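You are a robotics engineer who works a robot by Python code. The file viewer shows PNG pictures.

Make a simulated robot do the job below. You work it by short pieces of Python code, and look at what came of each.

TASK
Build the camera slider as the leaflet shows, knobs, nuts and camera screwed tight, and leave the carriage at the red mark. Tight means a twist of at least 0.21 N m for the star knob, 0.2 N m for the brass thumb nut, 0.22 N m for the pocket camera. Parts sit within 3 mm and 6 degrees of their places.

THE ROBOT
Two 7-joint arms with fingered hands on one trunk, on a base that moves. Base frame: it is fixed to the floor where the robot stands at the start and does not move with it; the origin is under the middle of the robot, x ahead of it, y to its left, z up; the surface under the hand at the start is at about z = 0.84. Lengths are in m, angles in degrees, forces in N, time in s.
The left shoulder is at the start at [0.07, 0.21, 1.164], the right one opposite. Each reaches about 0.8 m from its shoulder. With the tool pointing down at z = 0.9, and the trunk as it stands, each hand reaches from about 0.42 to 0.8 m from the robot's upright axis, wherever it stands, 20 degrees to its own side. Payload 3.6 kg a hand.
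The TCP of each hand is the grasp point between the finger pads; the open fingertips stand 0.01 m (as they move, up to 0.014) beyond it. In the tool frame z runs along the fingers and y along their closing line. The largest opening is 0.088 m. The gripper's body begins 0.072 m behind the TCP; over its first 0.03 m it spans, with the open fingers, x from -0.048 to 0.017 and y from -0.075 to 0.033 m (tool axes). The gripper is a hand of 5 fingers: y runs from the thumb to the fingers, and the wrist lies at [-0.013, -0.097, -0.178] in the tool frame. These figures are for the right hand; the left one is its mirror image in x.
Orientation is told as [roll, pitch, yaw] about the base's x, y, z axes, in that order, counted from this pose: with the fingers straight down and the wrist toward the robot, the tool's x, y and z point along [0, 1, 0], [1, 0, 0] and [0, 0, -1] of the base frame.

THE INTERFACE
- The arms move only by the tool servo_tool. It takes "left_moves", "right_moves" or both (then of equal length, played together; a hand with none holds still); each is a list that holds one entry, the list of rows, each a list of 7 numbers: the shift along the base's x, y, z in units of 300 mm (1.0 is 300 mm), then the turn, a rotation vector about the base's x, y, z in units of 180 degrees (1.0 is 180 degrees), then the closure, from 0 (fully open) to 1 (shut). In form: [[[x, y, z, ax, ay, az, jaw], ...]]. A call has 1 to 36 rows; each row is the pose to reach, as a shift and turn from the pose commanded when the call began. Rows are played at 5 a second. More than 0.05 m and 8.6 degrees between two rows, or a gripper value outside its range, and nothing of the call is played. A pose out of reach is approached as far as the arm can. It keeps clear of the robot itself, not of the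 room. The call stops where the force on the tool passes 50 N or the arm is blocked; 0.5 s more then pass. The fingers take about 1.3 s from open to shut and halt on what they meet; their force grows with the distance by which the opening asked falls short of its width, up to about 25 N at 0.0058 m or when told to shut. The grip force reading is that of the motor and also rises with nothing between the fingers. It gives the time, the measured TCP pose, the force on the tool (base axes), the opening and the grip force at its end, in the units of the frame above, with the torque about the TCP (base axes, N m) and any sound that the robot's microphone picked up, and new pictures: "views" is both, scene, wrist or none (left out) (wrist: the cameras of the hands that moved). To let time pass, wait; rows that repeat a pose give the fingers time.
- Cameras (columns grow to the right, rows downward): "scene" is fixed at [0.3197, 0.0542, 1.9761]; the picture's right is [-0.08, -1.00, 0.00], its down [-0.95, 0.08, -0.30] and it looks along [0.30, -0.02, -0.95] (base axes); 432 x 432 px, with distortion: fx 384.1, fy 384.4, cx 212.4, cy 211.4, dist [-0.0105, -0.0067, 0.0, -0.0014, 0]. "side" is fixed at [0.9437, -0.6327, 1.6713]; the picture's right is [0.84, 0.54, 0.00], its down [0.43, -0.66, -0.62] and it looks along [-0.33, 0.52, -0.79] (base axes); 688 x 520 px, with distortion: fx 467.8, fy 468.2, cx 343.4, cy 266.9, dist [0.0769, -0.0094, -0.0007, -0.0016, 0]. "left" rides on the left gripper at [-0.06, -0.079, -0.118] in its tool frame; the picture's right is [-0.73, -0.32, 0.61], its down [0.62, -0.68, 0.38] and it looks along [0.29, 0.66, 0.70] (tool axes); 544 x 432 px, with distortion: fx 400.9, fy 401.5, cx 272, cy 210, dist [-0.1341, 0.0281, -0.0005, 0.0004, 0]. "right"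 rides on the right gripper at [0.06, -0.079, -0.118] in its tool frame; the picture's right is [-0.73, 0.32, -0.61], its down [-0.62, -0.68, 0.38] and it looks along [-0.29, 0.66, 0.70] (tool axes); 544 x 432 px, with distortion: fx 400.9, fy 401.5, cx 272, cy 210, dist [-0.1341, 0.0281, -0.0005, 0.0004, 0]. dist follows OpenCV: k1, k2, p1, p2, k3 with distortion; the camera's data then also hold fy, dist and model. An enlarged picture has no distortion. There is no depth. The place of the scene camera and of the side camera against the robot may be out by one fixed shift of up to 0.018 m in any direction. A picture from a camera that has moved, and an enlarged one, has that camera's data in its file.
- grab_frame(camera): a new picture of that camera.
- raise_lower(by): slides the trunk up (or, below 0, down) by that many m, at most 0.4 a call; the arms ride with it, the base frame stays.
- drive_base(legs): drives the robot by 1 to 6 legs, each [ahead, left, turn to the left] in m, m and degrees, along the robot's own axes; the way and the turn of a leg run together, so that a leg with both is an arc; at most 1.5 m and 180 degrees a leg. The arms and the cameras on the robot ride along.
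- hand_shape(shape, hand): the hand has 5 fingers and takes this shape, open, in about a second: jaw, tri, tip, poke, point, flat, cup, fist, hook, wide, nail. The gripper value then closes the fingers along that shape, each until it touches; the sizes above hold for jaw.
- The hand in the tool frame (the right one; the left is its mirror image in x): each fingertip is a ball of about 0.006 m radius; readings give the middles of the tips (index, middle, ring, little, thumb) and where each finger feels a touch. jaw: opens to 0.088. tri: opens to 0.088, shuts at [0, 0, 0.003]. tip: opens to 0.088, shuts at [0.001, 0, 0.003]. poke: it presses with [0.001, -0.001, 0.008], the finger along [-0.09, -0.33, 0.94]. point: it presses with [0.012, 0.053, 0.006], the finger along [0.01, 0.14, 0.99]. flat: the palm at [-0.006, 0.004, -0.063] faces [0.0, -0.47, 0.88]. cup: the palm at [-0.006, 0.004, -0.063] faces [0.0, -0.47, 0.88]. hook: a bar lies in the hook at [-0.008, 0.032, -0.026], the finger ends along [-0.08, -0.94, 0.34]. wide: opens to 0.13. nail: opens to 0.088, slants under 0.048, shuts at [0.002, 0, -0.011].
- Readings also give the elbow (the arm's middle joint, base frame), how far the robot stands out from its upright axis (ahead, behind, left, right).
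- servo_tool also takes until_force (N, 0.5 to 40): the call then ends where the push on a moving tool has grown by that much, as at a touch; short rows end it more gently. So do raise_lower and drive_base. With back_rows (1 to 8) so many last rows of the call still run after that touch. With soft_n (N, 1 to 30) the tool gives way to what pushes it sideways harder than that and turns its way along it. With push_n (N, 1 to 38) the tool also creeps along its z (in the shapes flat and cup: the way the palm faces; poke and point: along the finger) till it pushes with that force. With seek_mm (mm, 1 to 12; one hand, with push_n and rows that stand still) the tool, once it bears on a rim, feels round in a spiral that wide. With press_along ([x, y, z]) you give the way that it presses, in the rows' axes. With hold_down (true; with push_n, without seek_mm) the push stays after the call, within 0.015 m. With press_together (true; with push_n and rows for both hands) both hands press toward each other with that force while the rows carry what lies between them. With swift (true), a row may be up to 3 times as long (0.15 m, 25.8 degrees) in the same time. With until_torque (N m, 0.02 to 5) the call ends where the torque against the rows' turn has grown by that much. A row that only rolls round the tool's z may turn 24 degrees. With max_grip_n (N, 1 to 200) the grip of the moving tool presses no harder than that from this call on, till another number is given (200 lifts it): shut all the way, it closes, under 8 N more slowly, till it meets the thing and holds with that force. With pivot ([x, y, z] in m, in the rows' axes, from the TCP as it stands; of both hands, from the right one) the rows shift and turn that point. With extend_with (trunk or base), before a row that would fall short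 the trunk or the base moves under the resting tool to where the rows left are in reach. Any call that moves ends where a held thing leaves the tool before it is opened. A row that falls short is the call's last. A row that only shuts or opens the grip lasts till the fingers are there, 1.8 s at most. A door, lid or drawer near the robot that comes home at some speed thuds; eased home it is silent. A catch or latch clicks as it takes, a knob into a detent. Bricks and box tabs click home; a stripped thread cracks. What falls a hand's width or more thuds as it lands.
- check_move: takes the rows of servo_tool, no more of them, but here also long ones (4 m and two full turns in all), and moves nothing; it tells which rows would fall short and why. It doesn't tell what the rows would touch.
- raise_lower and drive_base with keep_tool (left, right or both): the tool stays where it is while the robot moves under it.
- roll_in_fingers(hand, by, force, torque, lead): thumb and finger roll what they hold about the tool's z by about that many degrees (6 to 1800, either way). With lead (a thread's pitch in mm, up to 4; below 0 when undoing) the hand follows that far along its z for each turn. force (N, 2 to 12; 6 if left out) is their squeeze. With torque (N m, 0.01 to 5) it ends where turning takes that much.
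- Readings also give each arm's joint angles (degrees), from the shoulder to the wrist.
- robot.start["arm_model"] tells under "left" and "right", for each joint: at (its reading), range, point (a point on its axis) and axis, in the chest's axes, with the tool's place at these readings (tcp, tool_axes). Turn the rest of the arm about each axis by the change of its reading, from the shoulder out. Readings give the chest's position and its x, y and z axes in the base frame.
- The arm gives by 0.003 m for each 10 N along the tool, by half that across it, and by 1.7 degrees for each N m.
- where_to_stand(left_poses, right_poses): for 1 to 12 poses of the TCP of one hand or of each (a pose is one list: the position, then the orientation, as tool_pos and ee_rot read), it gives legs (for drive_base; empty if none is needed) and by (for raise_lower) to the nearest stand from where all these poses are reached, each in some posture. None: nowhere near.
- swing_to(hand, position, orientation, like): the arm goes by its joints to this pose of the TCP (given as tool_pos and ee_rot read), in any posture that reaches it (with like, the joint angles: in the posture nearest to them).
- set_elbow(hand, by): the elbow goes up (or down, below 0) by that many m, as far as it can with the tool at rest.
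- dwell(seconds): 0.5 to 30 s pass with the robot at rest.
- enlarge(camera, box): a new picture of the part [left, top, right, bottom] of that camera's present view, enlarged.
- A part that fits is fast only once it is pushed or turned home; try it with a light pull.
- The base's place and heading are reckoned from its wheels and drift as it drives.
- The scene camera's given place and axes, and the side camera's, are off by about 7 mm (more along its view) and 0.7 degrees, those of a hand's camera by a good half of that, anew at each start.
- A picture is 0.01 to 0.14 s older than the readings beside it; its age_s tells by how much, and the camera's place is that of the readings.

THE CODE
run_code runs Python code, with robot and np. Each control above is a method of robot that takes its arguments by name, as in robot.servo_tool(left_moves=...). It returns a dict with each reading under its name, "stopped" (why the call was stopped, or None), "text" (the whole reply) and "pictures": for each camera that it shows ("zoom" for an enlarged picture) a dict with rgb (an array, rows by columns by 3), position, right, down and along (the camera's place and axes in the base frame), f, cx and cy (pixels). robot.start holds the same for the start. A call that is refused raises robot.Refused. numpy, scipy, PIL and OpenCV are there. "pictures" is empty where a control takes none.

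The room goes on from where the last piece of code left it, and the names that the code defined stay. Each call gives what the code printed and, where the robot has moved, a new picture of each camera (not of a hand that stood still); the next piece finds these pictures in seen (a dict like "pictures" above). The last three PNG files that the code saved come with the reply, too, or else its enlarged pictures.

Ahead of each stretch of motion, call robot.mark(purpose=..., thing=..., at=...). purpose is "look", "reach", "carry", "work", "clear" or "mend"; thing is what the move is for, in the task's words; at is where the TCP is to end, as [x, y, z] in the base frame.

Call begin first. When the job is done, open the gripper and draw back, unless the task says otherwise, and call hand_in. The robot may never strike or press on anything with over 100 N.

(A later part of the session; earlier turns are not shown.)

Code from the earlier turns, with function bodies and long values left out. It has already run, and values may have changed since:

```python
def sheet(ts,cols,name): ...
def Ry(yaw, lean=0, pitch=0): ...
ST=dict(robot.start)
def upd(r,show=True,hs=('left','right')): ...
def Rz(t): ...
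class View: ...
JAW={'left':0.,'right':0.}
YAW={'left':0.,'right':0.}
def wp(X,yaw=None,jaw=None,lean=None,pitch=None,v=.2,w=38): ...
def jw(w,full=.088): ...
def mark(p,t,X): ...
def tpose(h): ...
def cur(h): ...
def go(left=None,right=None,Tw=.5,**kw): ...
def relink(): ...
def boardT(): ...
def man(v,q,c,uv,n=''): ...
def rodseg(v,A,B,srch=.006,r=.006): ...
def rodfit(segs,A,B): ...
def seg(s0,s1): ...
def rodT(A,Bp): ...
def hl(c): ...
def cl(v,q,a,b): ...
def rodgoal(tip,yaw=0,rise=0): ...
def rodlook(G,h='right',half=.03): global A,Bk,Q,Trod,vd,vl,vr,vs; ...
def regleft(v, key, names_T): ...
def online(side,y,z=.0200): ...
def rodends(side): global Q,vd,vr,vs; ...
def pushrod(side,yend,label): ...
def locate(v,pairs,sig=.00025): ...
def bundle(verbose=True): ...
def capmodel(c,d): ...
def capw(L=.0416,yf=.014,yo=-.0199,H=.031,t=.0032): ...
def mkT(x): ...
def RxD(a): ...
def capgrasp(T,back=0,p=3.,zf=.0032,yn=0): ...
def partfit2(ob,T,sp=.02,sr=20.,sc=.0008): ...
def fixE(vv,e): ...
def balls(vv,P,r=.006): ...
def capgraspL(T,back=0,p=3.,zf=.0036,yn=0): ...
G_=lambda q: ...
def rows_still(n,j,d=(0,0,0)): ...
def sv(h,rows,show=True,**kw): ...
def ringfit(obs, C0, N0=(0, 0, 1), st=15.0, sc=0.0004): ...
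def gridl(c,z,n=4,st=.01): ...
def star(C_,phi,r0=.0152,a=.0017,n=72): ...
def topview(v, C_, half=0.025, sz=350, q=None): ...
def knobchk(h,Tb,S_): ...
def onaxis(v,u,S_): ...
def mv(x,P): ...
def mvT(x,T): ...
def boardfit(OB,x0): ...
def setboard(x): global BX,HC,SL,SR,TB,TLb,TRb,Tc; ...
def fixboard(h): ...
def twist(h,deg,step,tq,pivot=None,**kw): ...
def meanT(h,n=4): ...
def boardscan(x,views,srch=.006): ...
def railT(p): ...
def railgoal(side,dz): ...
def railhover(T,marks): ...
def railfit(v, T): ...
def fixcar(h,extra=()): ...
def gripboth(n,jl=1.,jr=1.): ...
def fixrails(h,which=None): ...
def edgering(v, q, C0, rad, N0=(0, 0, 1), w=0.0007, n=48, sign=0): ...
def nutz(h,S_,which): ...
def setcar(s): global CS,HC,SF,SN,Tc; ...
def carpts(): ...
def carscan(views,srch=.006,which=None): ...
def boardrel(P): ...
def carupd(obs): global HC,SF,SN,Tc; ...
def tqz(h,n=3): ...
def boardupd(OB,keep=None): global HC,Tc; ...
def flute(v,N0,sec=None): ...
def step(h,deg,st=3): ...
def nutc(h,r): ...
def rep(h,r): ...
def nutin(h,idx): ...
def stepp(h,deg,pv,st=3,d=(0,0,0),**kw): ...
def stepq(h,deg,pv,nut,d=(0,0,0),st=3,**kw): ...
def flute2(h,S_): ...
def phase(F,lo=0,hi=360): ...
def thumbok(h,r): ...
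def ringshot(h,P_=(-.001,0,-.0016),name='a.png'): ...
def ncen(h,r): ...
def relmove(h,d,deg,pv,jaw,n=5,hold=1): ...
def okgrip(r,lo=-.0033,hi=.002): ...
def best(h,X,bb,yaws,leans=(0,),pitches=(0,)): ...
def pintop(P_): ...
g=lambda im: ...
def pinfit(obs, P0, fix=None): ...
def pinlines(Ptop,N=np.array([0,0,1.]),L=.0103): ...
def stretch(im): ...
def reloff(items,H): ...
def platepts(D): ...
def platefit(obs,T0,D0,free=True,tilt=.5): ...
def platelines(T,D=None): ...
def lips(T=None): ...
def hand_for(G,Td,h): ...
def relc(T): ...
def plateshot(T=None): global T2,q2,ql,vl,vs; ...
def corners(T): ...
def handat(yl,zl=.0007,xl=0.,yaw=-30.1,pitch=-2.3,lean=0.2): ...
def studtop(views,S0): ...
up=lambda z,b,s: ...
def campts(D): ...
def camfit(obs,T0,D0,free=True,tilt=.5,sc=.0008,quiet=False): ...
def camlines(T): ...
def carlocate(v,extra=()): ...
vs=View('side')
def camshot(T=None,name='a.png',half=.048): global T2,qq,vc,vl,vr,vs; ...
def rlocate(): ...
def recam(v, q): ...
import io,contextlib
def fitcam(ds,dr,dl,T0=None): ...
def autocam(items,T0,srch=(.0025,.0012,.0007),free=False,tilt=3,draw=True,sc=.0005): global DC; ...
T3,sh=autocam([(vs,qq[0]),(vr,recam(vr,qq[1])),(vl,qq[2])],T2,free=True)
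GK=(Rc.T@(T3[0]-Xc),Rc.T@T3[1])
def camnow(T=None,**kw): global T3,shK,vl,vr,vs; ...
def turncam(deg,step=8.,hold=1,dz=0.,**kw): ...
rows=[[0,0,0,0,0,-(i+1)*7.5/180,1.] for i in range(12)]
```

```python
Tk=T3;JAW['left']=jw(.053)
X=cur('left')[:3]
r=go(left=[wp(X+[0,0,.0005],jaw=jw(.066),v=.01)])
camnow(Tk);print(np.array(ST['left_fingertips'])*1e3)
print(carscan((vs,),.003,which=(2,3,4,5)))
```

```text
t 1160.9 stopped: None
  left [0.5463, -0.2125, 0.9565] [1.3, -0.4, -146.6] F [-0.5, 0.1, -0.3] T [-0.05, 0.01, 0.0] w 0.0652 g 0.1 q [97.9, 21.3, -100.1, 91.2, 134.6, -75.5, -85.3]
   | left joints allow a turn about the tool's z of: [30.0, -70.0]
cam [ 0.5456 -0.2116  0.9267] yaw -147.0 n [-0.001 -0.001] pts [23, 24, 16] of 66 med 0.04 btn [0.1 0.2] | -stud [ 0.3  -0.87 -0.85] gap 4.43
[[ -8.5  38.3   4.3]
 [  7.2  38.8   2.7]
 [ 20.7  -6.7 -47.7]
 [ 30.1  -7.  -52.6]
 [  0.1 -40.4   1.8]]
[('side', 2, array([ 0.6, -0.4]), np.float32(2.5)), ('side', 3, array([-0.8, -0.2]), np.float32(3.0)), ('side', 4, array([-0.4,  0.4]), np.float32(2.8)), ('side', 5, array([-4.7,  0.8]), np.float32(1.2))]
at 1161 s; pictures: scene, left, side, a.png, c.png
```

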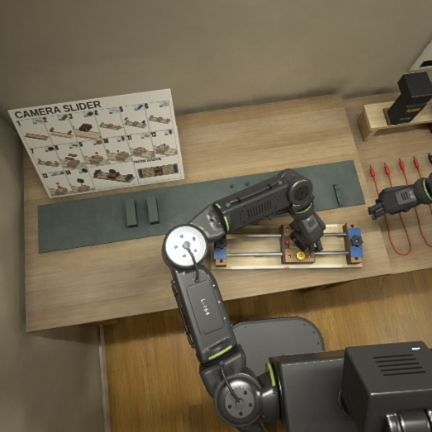

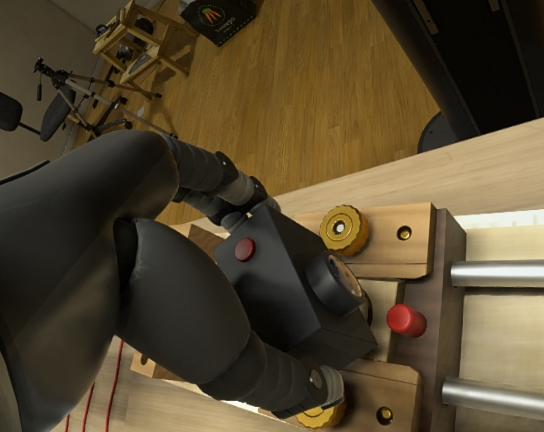

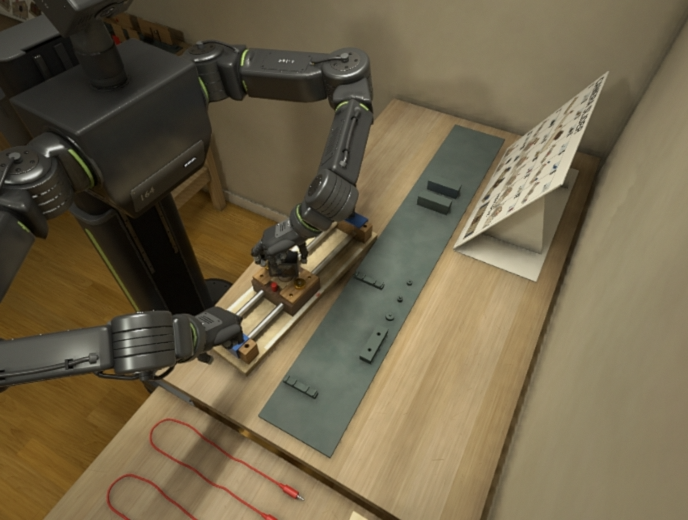

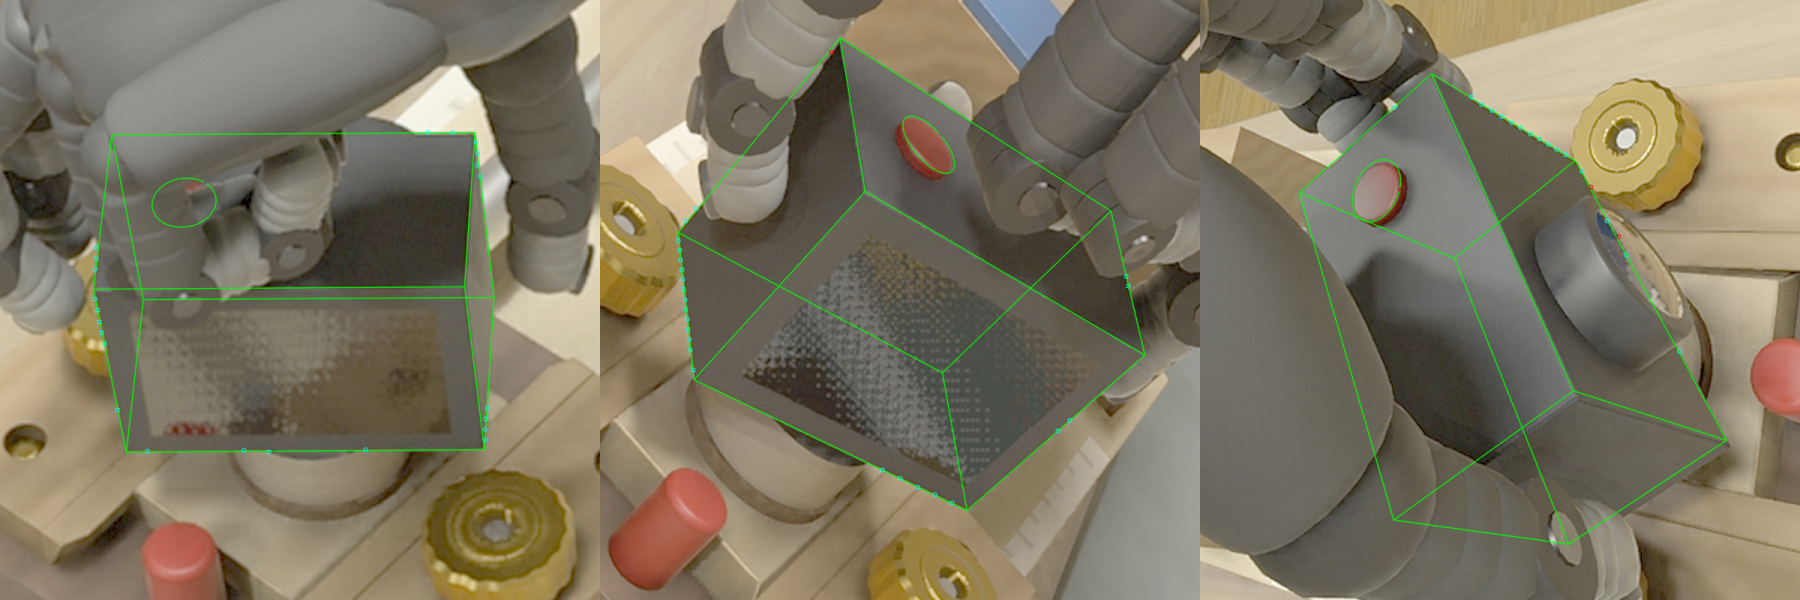

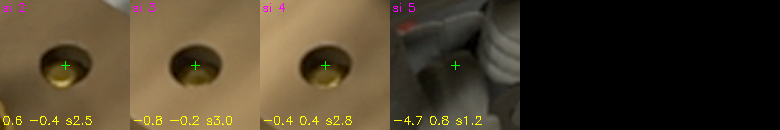

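```python
HZ=.0315
def backstroke(Tk,ystart=33.,w=60):
    yk=np.degrees(np.arctan2(Tk[1][1,0],Tk[1][0,0]));yt=ystart+((yk-ystart+90)%180-90)
    Xt=Tk[0]+[0,0,HZ]+Ry(yt)@np.array([.0002,.0004,0]);c_=cur('left');Xm=Tk[0]+[0,0,HZ+.002]
    W=[wp(c_[:3]+[0,0,.0015],jaw=jw(.074),v=.02),wp(Xm,yaw=c_[3]+12,jaw=0.,lean=0,pitch=0,w=36),wp(Xm,yaw=yt-12,w=w),wp(Xt,yaw=yt,jaw=jw(.07),w=36)]
    try: r=go(left=W,show=False)
    except robot.Refused as e:
        print('refused',e);W[2]['w']=40;r=go(left=W,show=False)
    print('back',r['t'],r['stopped'],r['left_tool_pos'],r['left_ee_rot'],r['left_joint angles']);return r
mark('reach','pocket camera',T3[0]+[0,0,HZ])
Tk=T3;r=backstroke(Tk)
camnow(Tk);X,R=tpose('left');print('camera in tool',((T3[0]-X)@R*1e3).round(1),cur('left'))
```

```text
back 1165.5 None [0.5455, -0.2161, 0.9562] [0.1, -0.1, 32.9] [129.1, -1.8, -120.9, 116.1, 91.1, -76.5, 142.3]
cam [ 0.5456 -0.2118  0.927 ] yaw -146.6 n [-0.002  0.001] pts [26, 46, 6] of 80 med 0.03 btn [ 0.3  0.1  0.1  0.1 -0.2  0. ] | -stud [ 0.23 -1.08 -0.53] gap 4.76
camera in tool [-0.1  1.2 29.7] [ 0.5445 -0.2125  0.9567 32.893   0.0448 -0.041   0.2045]
at 1165 s; pictures: scene, left, side, a.png
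```

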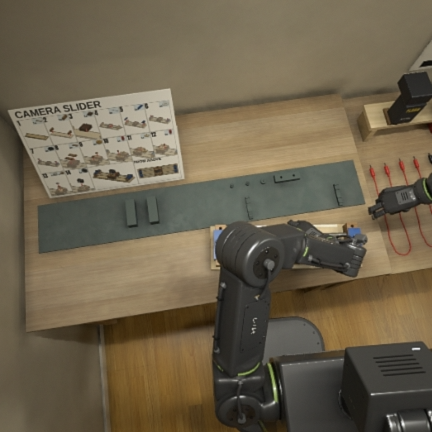

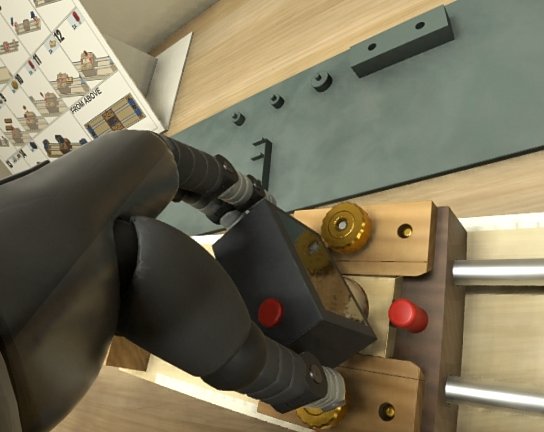

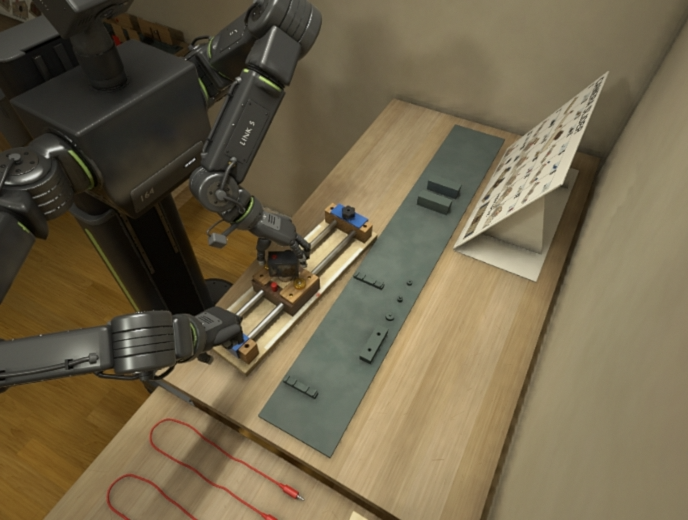

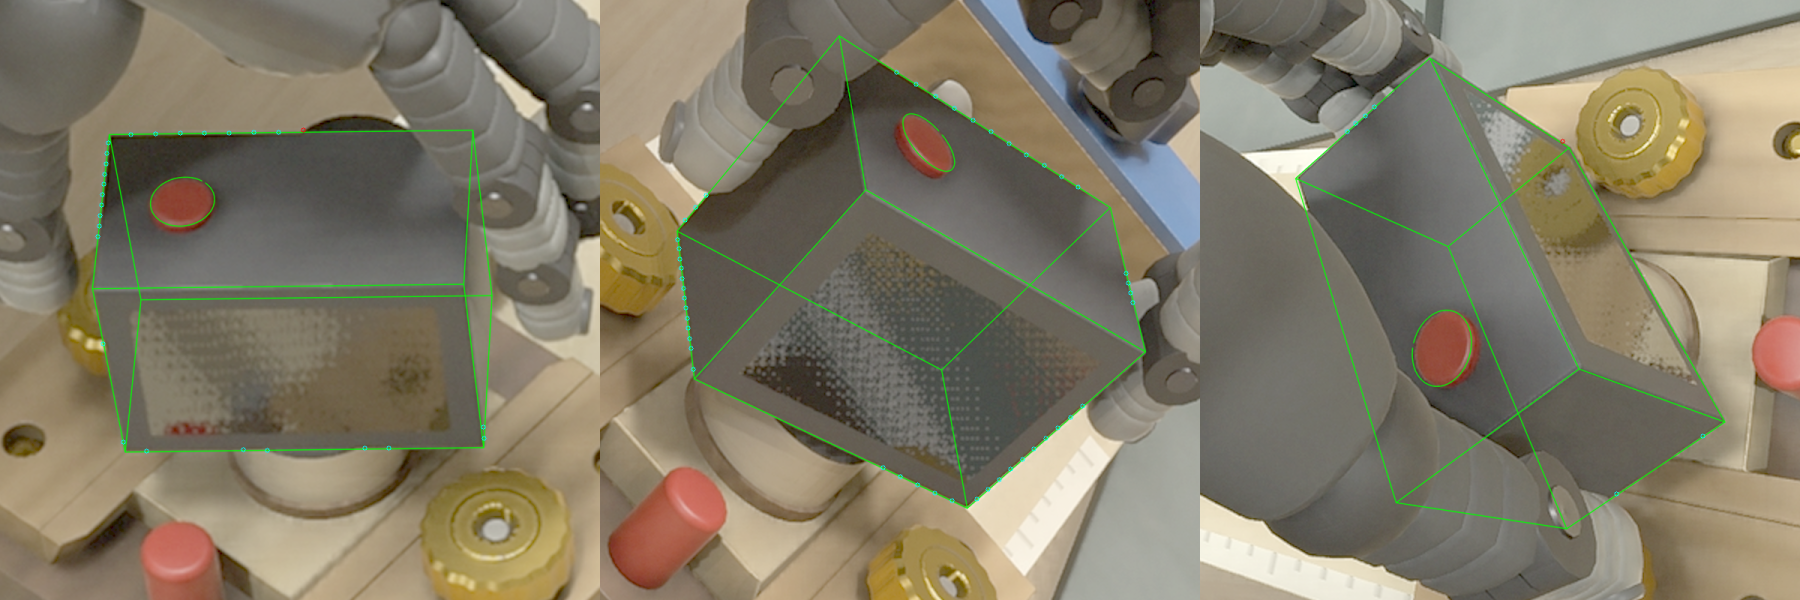

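```python
TOT=[180.]
def stroke(deg=180.,step=10.,tq=.12,dz=-.0008,n_=12):
    X,R=tpose('left');d=(T3[0]-X-R@np.array([0,-.0004,0]))*[1,1,0];n=int(np.ceil(deg/step));y0=cur('left')[3]
    prof=np.r_[.5,np.ones(n-1),.5];prof=np.cumsum(prof)/prof.sum()
    rows=[[d[0]/.3,d[1]/.3,0,0,0,0,jw(.062)],[d[0]/.3,d[1]/.3,0,0,0,0,1.]]+[[d[0]/.3,d[1]/.3,dz*f/.3,0,0,-f*deg/180,1.] for f in prof]
    r=robot.servo_tool(left_moves=[rows],views='none',until_torque=tq,max_grip_n=n_);JAW['left']=1.;YAW['left']=y0-deg*.6;upd(r,True,('left',))
    turned=y0-cur('left')[3];TOT[0]+=turned;print('turned',round(turned,1),'total',round(TOT[0]))
    Xn,Rn=tpose('left');return (T3[0]+[0,0,-.00127*turned/360],Rz(np.radians(-turned))@T3[1]),r
mark('work','pocket camera',cur('left')[:3])
Tk,r=stroke()
camnow(Tk);X,R=tpose('left');print('camera in tool',((T3[0]-X)@R*1e3).round(1))
```

```text
t 1171.0 stopped: None
  left [0.5459, -0.2141, 0.9565] [-0.2, -0.3, -147.2] F [-0.8, 0.3, 0.3] T [-0.03, 0.04, 0.03] w 0.0526 g 11.9 q [99.7, 19.6, -102.2, 89.5, 137.0, -76.3, -86.3]
   | left_touch: [[-0.0075, 0.0289, 0.0033], [0.0063, 0.0286, 0.0024], -, -, [-0.0003, -0.0295, 0.0034]]
   | left joints allow a turn about the tool's z of: [20.0, -80.0]
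turned 180.1 total 360
cam [ 0.5457 -0.2121  0.9265] yaw 34.4 n [ 0.007 -0.001] pts [13, 30, 15] of 64 med 0.04 btn [] | -stud [ 0.4  -1.29 -1.02] gap 4.27
camera in tool [-0.5  0.6 30. ]
at 1171 s; pictures: scene, left, side, a.png
```

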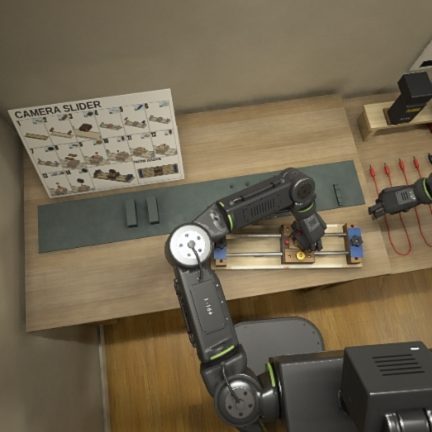

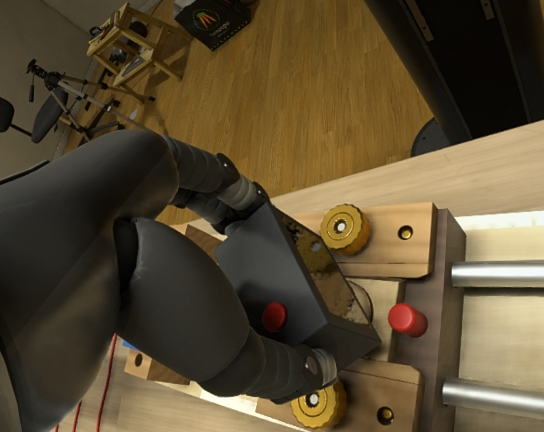

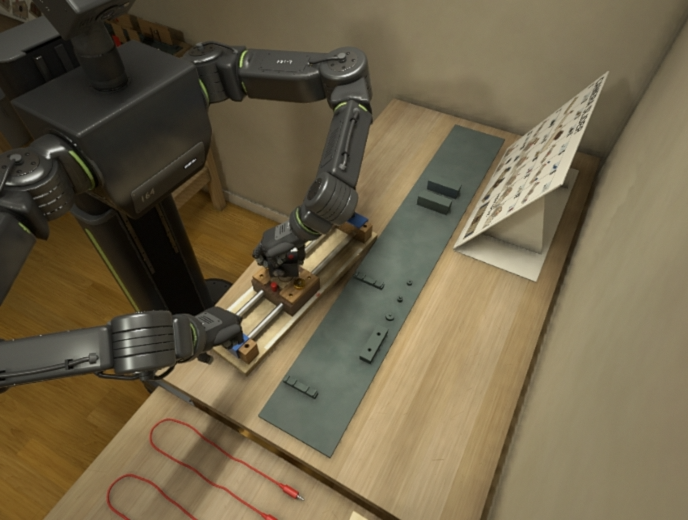

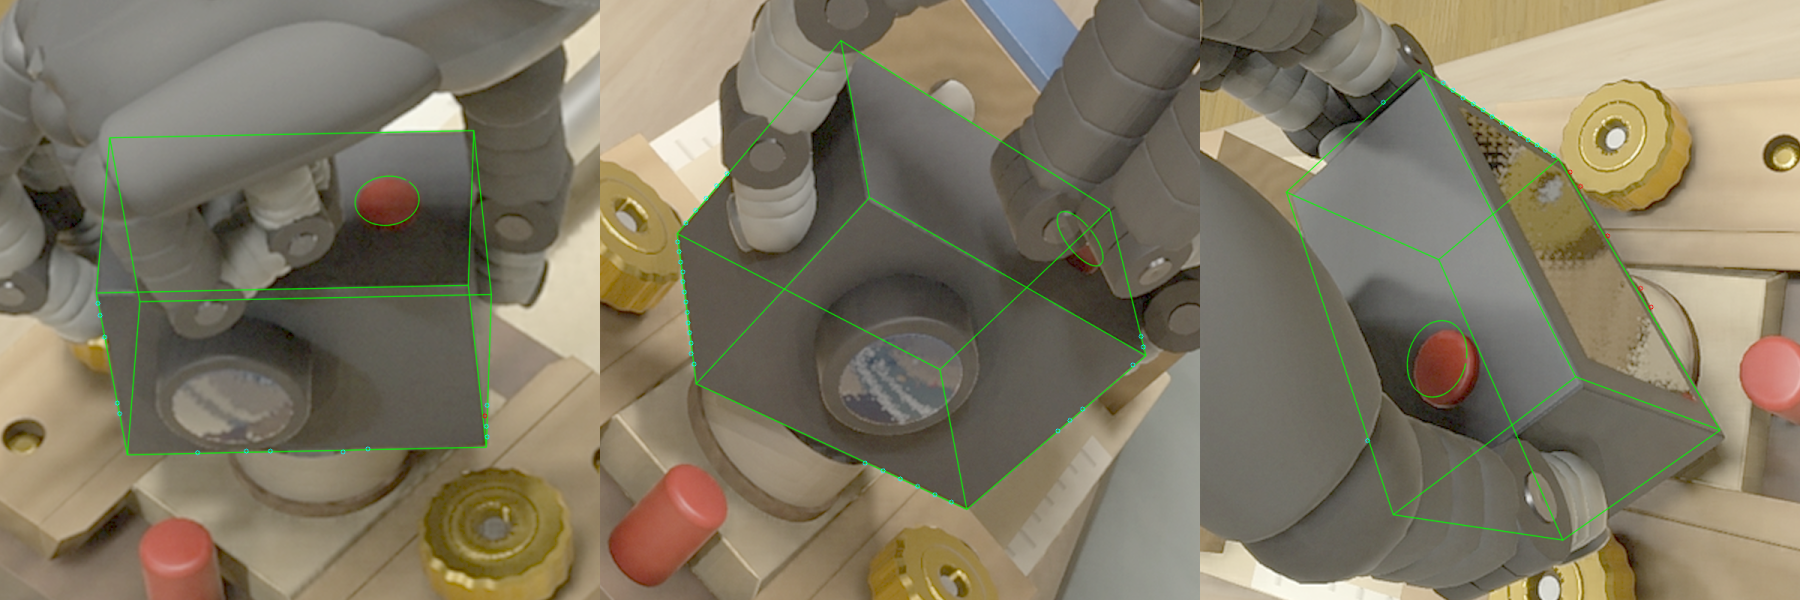

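```python
def cycle(draw=False,**kw):
    global Tk
    JAW['left']=jw(.053);Tk=T3
    mark('reach','pocket camera',Tk[0]+[0,0,HZ])
    r=backstroke(Tk)
    if r['stopped']: return False
    camnow(Tk,draw=draw);X,R=tpose('left');o=(T3[0]-X)@R*1e3;yk=np.degrees(np.arctan2(T3[1][1,0],T3[1][0,0]));dy=(yk-cur('left')[3]+90)%180-90;print('  in tool',o.round(1),'dyaw',round(dy,1))
    if np.abs(o[:2]).max()>3.5 or abs(dy)>4 or np.abs(T3[1][:2,2]).max()>.03: return False
    mark('work','pocket camera',X)
    Tk,r=stroke(**kw)
    camnow(Tk,draw=True)
    return not r['stopped']
for i in range(3):
    if not cycle(): print('break');break
```

```text
back 1176.0 None [0.5466, -0.2154, 0.956] [0.1, 0.0, 34.5] [128.5, -1.6, -120.6, 115.3, 91.8, -77.5, 142.6]
cam [ 0.5458 -0.212   0.9263] yaw 34.5 n [-0.002 -0.   ] pts [31, 41, 13] of 88 med 0.02 btn [-0.   0.2 -0.1 -0.1] | -stud [ 0.51 -1.24 -1.18] gap 4.10
  in tool [-0.5 -0.6 30.5] dyaw -0.0
t 1181.5 stopped: None
  left [0.5461, -0.2154, 0.9558] [0.2, -0.2, -145.5] F [-1.2, 0.8, 0.8] T [0.01, -0.03, 0.03] w 0.0543 g 11.7 q [98.4, 20.5, -100.9, 90.5, 135.2, -75.4, -84.2]
   | left_touch: [[-0.0069, 0.0287, 0.0035], [0.0076, 0.0291, 0.0029], -, -, [0.0005, -0.0285, 0.0028]]
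   | left joints allow a turn about the tool's z of: [30.0, -70.0]
turned 180.0 total 540
cam [ 0.5456 -0.2131  0.9258] yaw -144.7 n [ 0.005 -0.001] pts [13, 27, 11] of 58 med 0.04 btn [0.2 0.2] | -stud [ 0.29 -2.36 -1.7 ] gap 3.59
back 1186.3 None [0.5444, -0.2156, 0.9573] [0.0, 0.3, 35.4] [127.6, -1.4, -119.8, 115.0, 91.8, -78.6, 143.3]
cam [ 0.5462 -0.2115  0.9258] yaw -143.7 n [-0.002  0.002] pts [27, 42, 12] of 83 med 0.03 btn [ 0.3  0.1  0.1  0.1  0.1 -0.2] | -stud [ 0.83 -0.71 -1.71] gap 3.58
  in tool [ 0.2  2.4 31.4] dyaw 0.9
t 1191.6 stopped: None
  left [0.5461, -0.2138, 0.9563] [-0.2, -0.3, -144.5] F [-0.8, 1.4, 0.5] T [0.02, -0.04, 0.02] w 0.0524 g 11.7 q [97.8, 20.7, -100.0, 90.4, 134.5, -75.7, -82.9]
   | left_touch: [[-0.0082, 0.0291, 0.0035], [0.0073, 0.0289, 0.0022], -, -, [-0.0008, -0.0298, 0.0032]]
   | left joints allow a turn about the tool's z of: [30.0, -70.0]
turned 179.9 total 720
cam [ 0.5458 -0.2114  0.9253] yaw 39.0 n [ 0.025 -0.013] pts [24, 30, 12] of 77 med 0.09 btn [] | -stud [ 0.43 -0.68 -2.22] gap 3.07
back 1196.4 None [0.5439, -0.2132, 0.9559] [0.1, 0.6, 38.4] [126.8, -1.6, -119.4, 114.0, 93.3, -80.2, 145.1]
cam [ 0.5459 -0.2119  0.9253] yaw 39.2 n [0.002 0.002] pts [44, 41, 8] of 101 med 0.04 btn [ 0.   0.1 -0.   0. ] | -stud [ 0.55 -1.13 -2.23] gap 3.06
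  in tool [-2.   1.4 30.7] dyaw 0.6
t 1202.1 stopped: None
  left [0.5463, -0.214, 0.956] [0.0, 0.2, -141.3] F [-1.1, -0.2, 1.7] T [0.01, 0.05, 0.03] w 0.0528 g 12.1 q [96.2, 21.8, -98.3, 91.8, 131.8, -74.2, -79.0]
   | left_touch: [[-0.007, 0.0291, 0.0043], [0.0064, 0.029, 0.0029], -, -, [-0.0008, -0.0295, 0.0035]]
   | left joints allow a turn about the tool's z of: [30.0, -60.0]
turned 179.9 total 900
cam [ 0.5463 -0.2125  0.9249] yaw -140.7 n [ 0.021 -0.002] pts [28, 31, 13] of 80 med 0.05 btn [0.1 0.2] | -stud [ 0.99 -1.78 -2.64] gap 2.64
at 1202 s; pictures: scene, left, side, a.png
```

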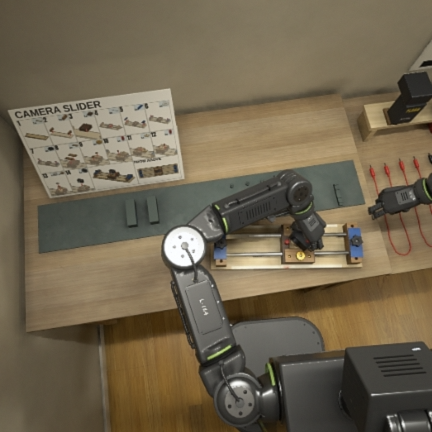

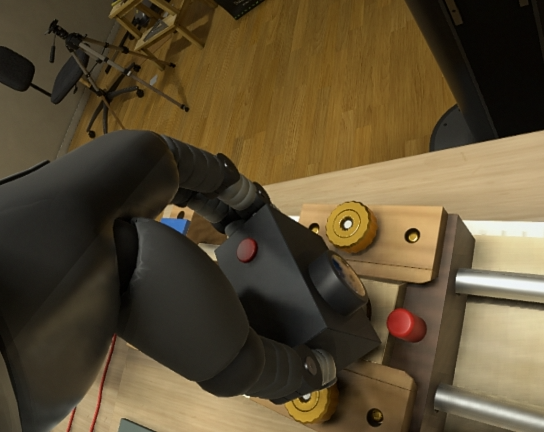

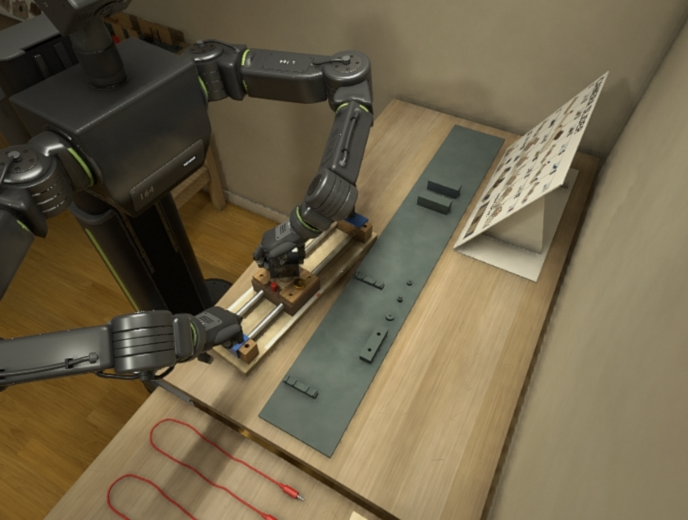

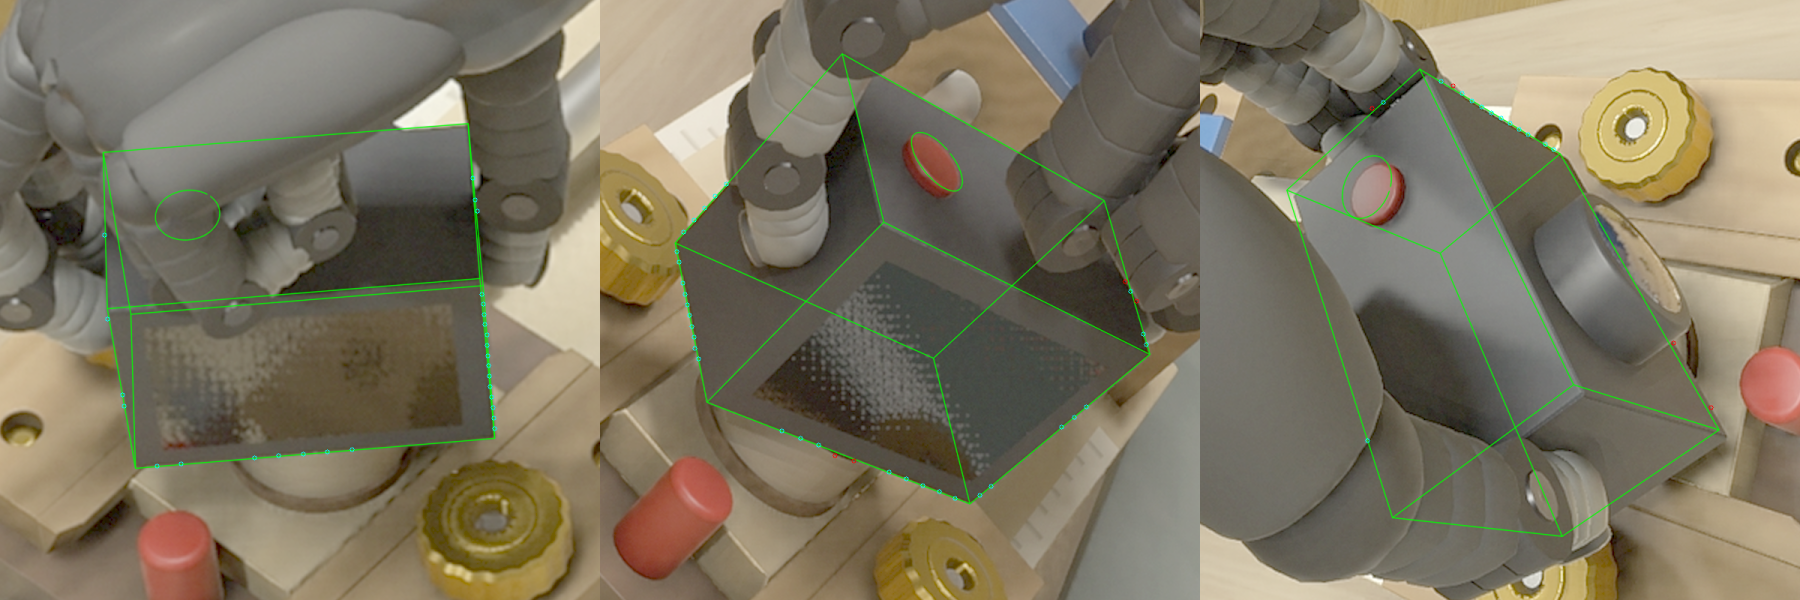

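```python
_stroke=stroke
def stroke(**kw): return _stroke(deg=cur('left')[3]+148.,**kw)
for i in range(3):
    if not cycle(): print('break');break
```

```text
back 1206.9 None [0.5468, -0.2156, 0.9559] [0.1, 0.4, 39.3] [126.8, -2.2, -119.7, 113.1, 93.7, -80.3, 145.3]
cam [ 0.546  -0.2128  0.9246] yaw -140.1 n [0.    0.001] pts [39, 38, 8] of 93 med 0.04 btn [ 0.3  0.1  0.1  0.1  0.1 -0. ] | -stud [ 0.65 -2.   -2.94] gap 2.34
  in tool [ 0.3 -0.  30.9] dyaw 0.6
t 1212.3 stopped: None
  left [0.5467, -0.2151, 0.9559] [0.1, -0.1, -147.9] F [-0.2, 0.5, 0.9] T [-0.02, -0.01, 0.02] w 0.0525 g 12.4 q [100.1, 19.3, -102.6, 89.4, 137.1, -76.2, -87.0]
   | left_touch: [[-0.0069, 0.0302, 0.0032], [0.007, 0.0298, 0.0029], -, -, [0.0003, -0.028, 0.0029]]
   | left joints allow a turn about the tool's z of: [20.0, -80.0]
turned 187.2 total 1087
cam [ 0.5455 -0.2138  0.9242] yaw 34.6 n [ 0.007 -0.002] pts [14, 30, 13] of 59 med 0.04 btn [] | -stud [ 0.13 -3.04 -3.35] gap 1.94
back 1217.6 None [0.5439, -0.2174, 0.9582] [0.1, 0.3, 34.5] [128.8, -1.9, -120.1, 115.2, 92.4, -77.6, 142.7]
cam [ 0.5462 -0.2121  0.9242] yaw 36.1 n [0.006 0.   ] pts [34, 46, 6] of 90 med 0.03 btn [ 0.   0.2 -0.1  0. ] | -stud [ 0.82 -1.34 -3.35] gap 1.93
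  in tool [-0.5  3.3 34.2] dyaw 1.6
t 1222.6 stopped: None
  left [0.547, -0.2165, 0.9568] [0.1, 0.2, -147.9] F [0.8, 0.0, 0.4] T [-0.02, 0.0, 0.04] w 0.0512 g 12.4 q [100.5, 19.1, -102.7, 89.4, 137.3, -76.2, -86.9]
   | left_touch: [[-0.0072, 0.0316, 0.0026], [0.0064, 0.0324, 0.0028], -, -, [-0.0005, -0.0263, 0.0021]]
   | left joints allow a turn about the tool's z of: [20.0, -80.0]
turned 182.5 total 1270
cam [ 0.5459 -0.2133  0.9216] yaw -146.0 n [-0.022  0.019] pts [11, 16, 14] of 55 med 0.10 btn [0.2 0.2] | -stud [ 0.59 -2.5  -5.95] gap -0.66
back 1228.1 None [0.5462, -0.2155, 0.9531] [-0.3, 0.1, 33.7] [128.3, -1.5, -120.8, 115.9, 90.7, -77.0, 143.2]
cam [ 0.5452 -0.2152  0.9234] yaw -146.8 n [-0.004 -0.001] pts [26, 38, 12] of 79 med 0.03 btn [ 0.3  0.1 -0.   0.   0.  -0.1] | -stud [-0.13 -4.45 -4.11] gap 1.17
  in tool [-2.2 -2.3 30.2] dyaw -0.7
t 1232.8 stopped: stopped in row 19 (left hand): the torque grew by the amount asked; the commanded pose is now the measured one
  left [0.5459, -0.2171, 0.9534] [-0.2, -0.2, -114.1] F [-0.8, -1.0, -0.4] T [-0.05, 0.01, 0.12] w 0.0531 g 11.6 q [99.3, 28.8, -102.6, 103.3, 125.5, -54.2, -52.7]
   | left_touch: [[-0.0079, 0.0297, 0.0026], [0.0069, 0.0278, 0.0033], -, -, [0.0009, -0.0302, 0.0035]]
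   | left joints allow a turn about the tool's z of: [60.0, -40.0]
   | stopped in row 19 (left hand): the torque grew by the amount asked; the commanded pose is now the measured one
turned 147.9 total 1417
cam [ 0.5458 -0.2163  0.9233] yaw 68.7 n [ 0.027 -0.021] pts [12, 10, 5] of 34 med 0.09 btn [] | -stud [ 0.44 -5.55 -4.2 ] gap 1.09
break
at 1233 s; pictures: scene, left, side, a.png
```

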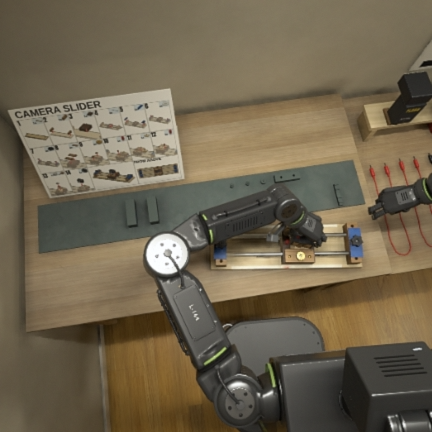

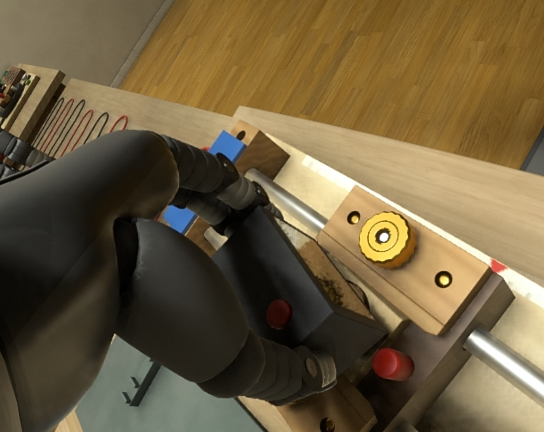

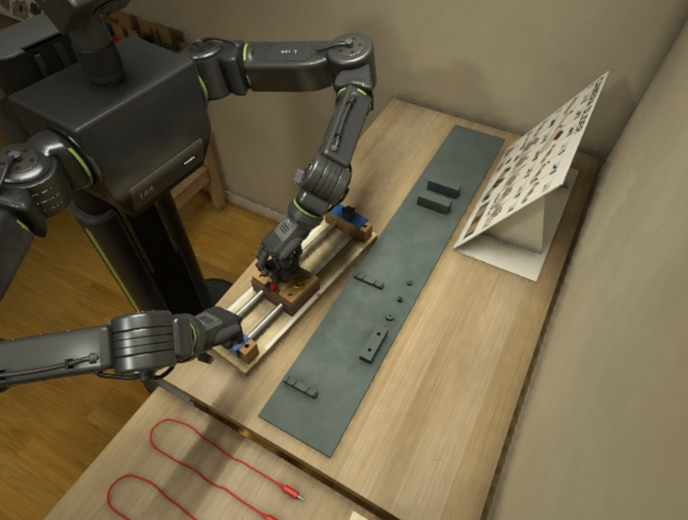

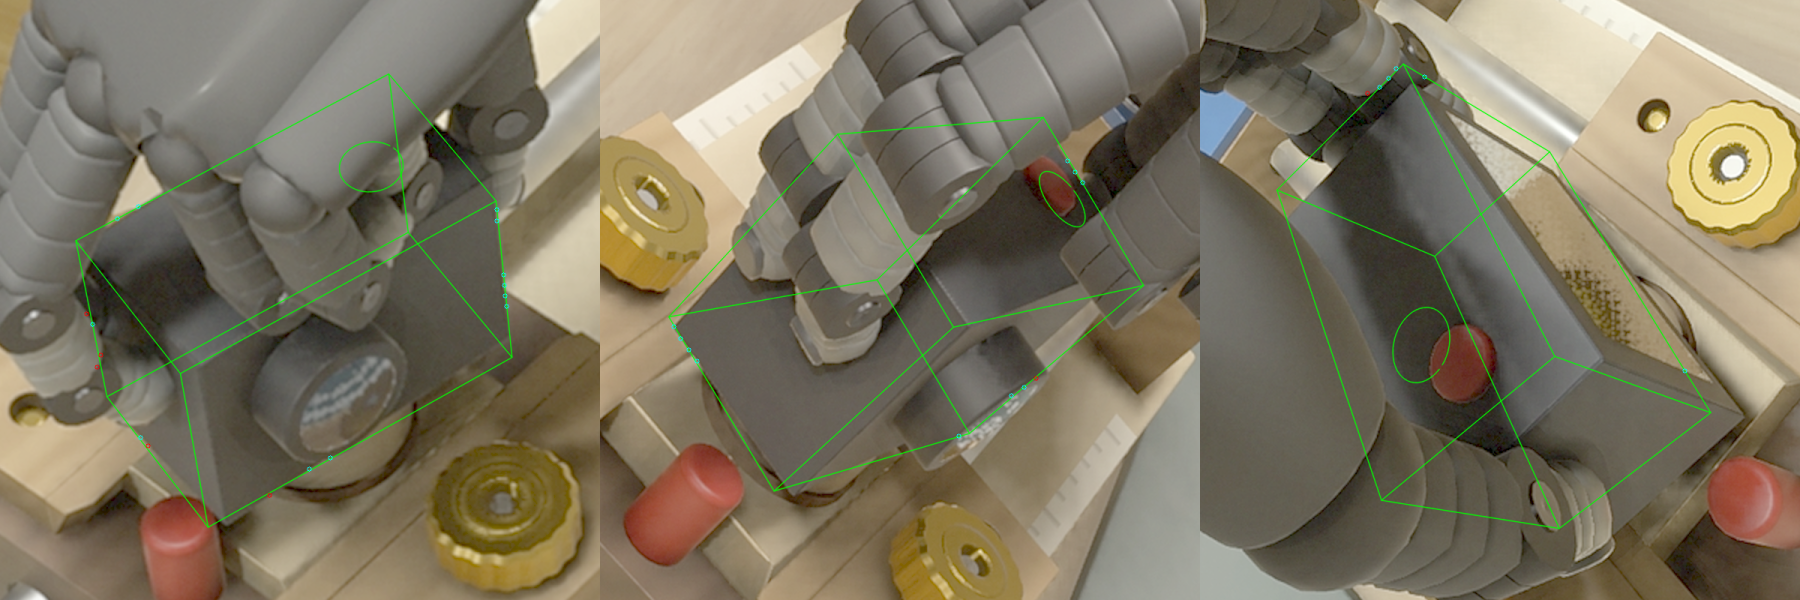

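```python
Tq=tqz('left',3)
vl=View('left');vs=View('side');vr=View('right');vc=View('scene')
with contextlib.redirect_stdout(io.StringIO()): rlocate()
Cc=np.array([.5455,-.2165,.9225])
qq=[v.look(Cc+[0,0,.012],.046,900) for v in(vs,vr,vl,vc)]
sheet([g(q['rgb']) for q in qq[:2]],2,'a.png');sheet([g(q['rgb']) for q in qq[2:]],2,'b.png')
```

```text
Tz [0.06, 0.09, 0.09] 0.08 F [-1.09, 0.22, -0.17]
at 1234 s; pictures: scene, side, a.png, b.png
```

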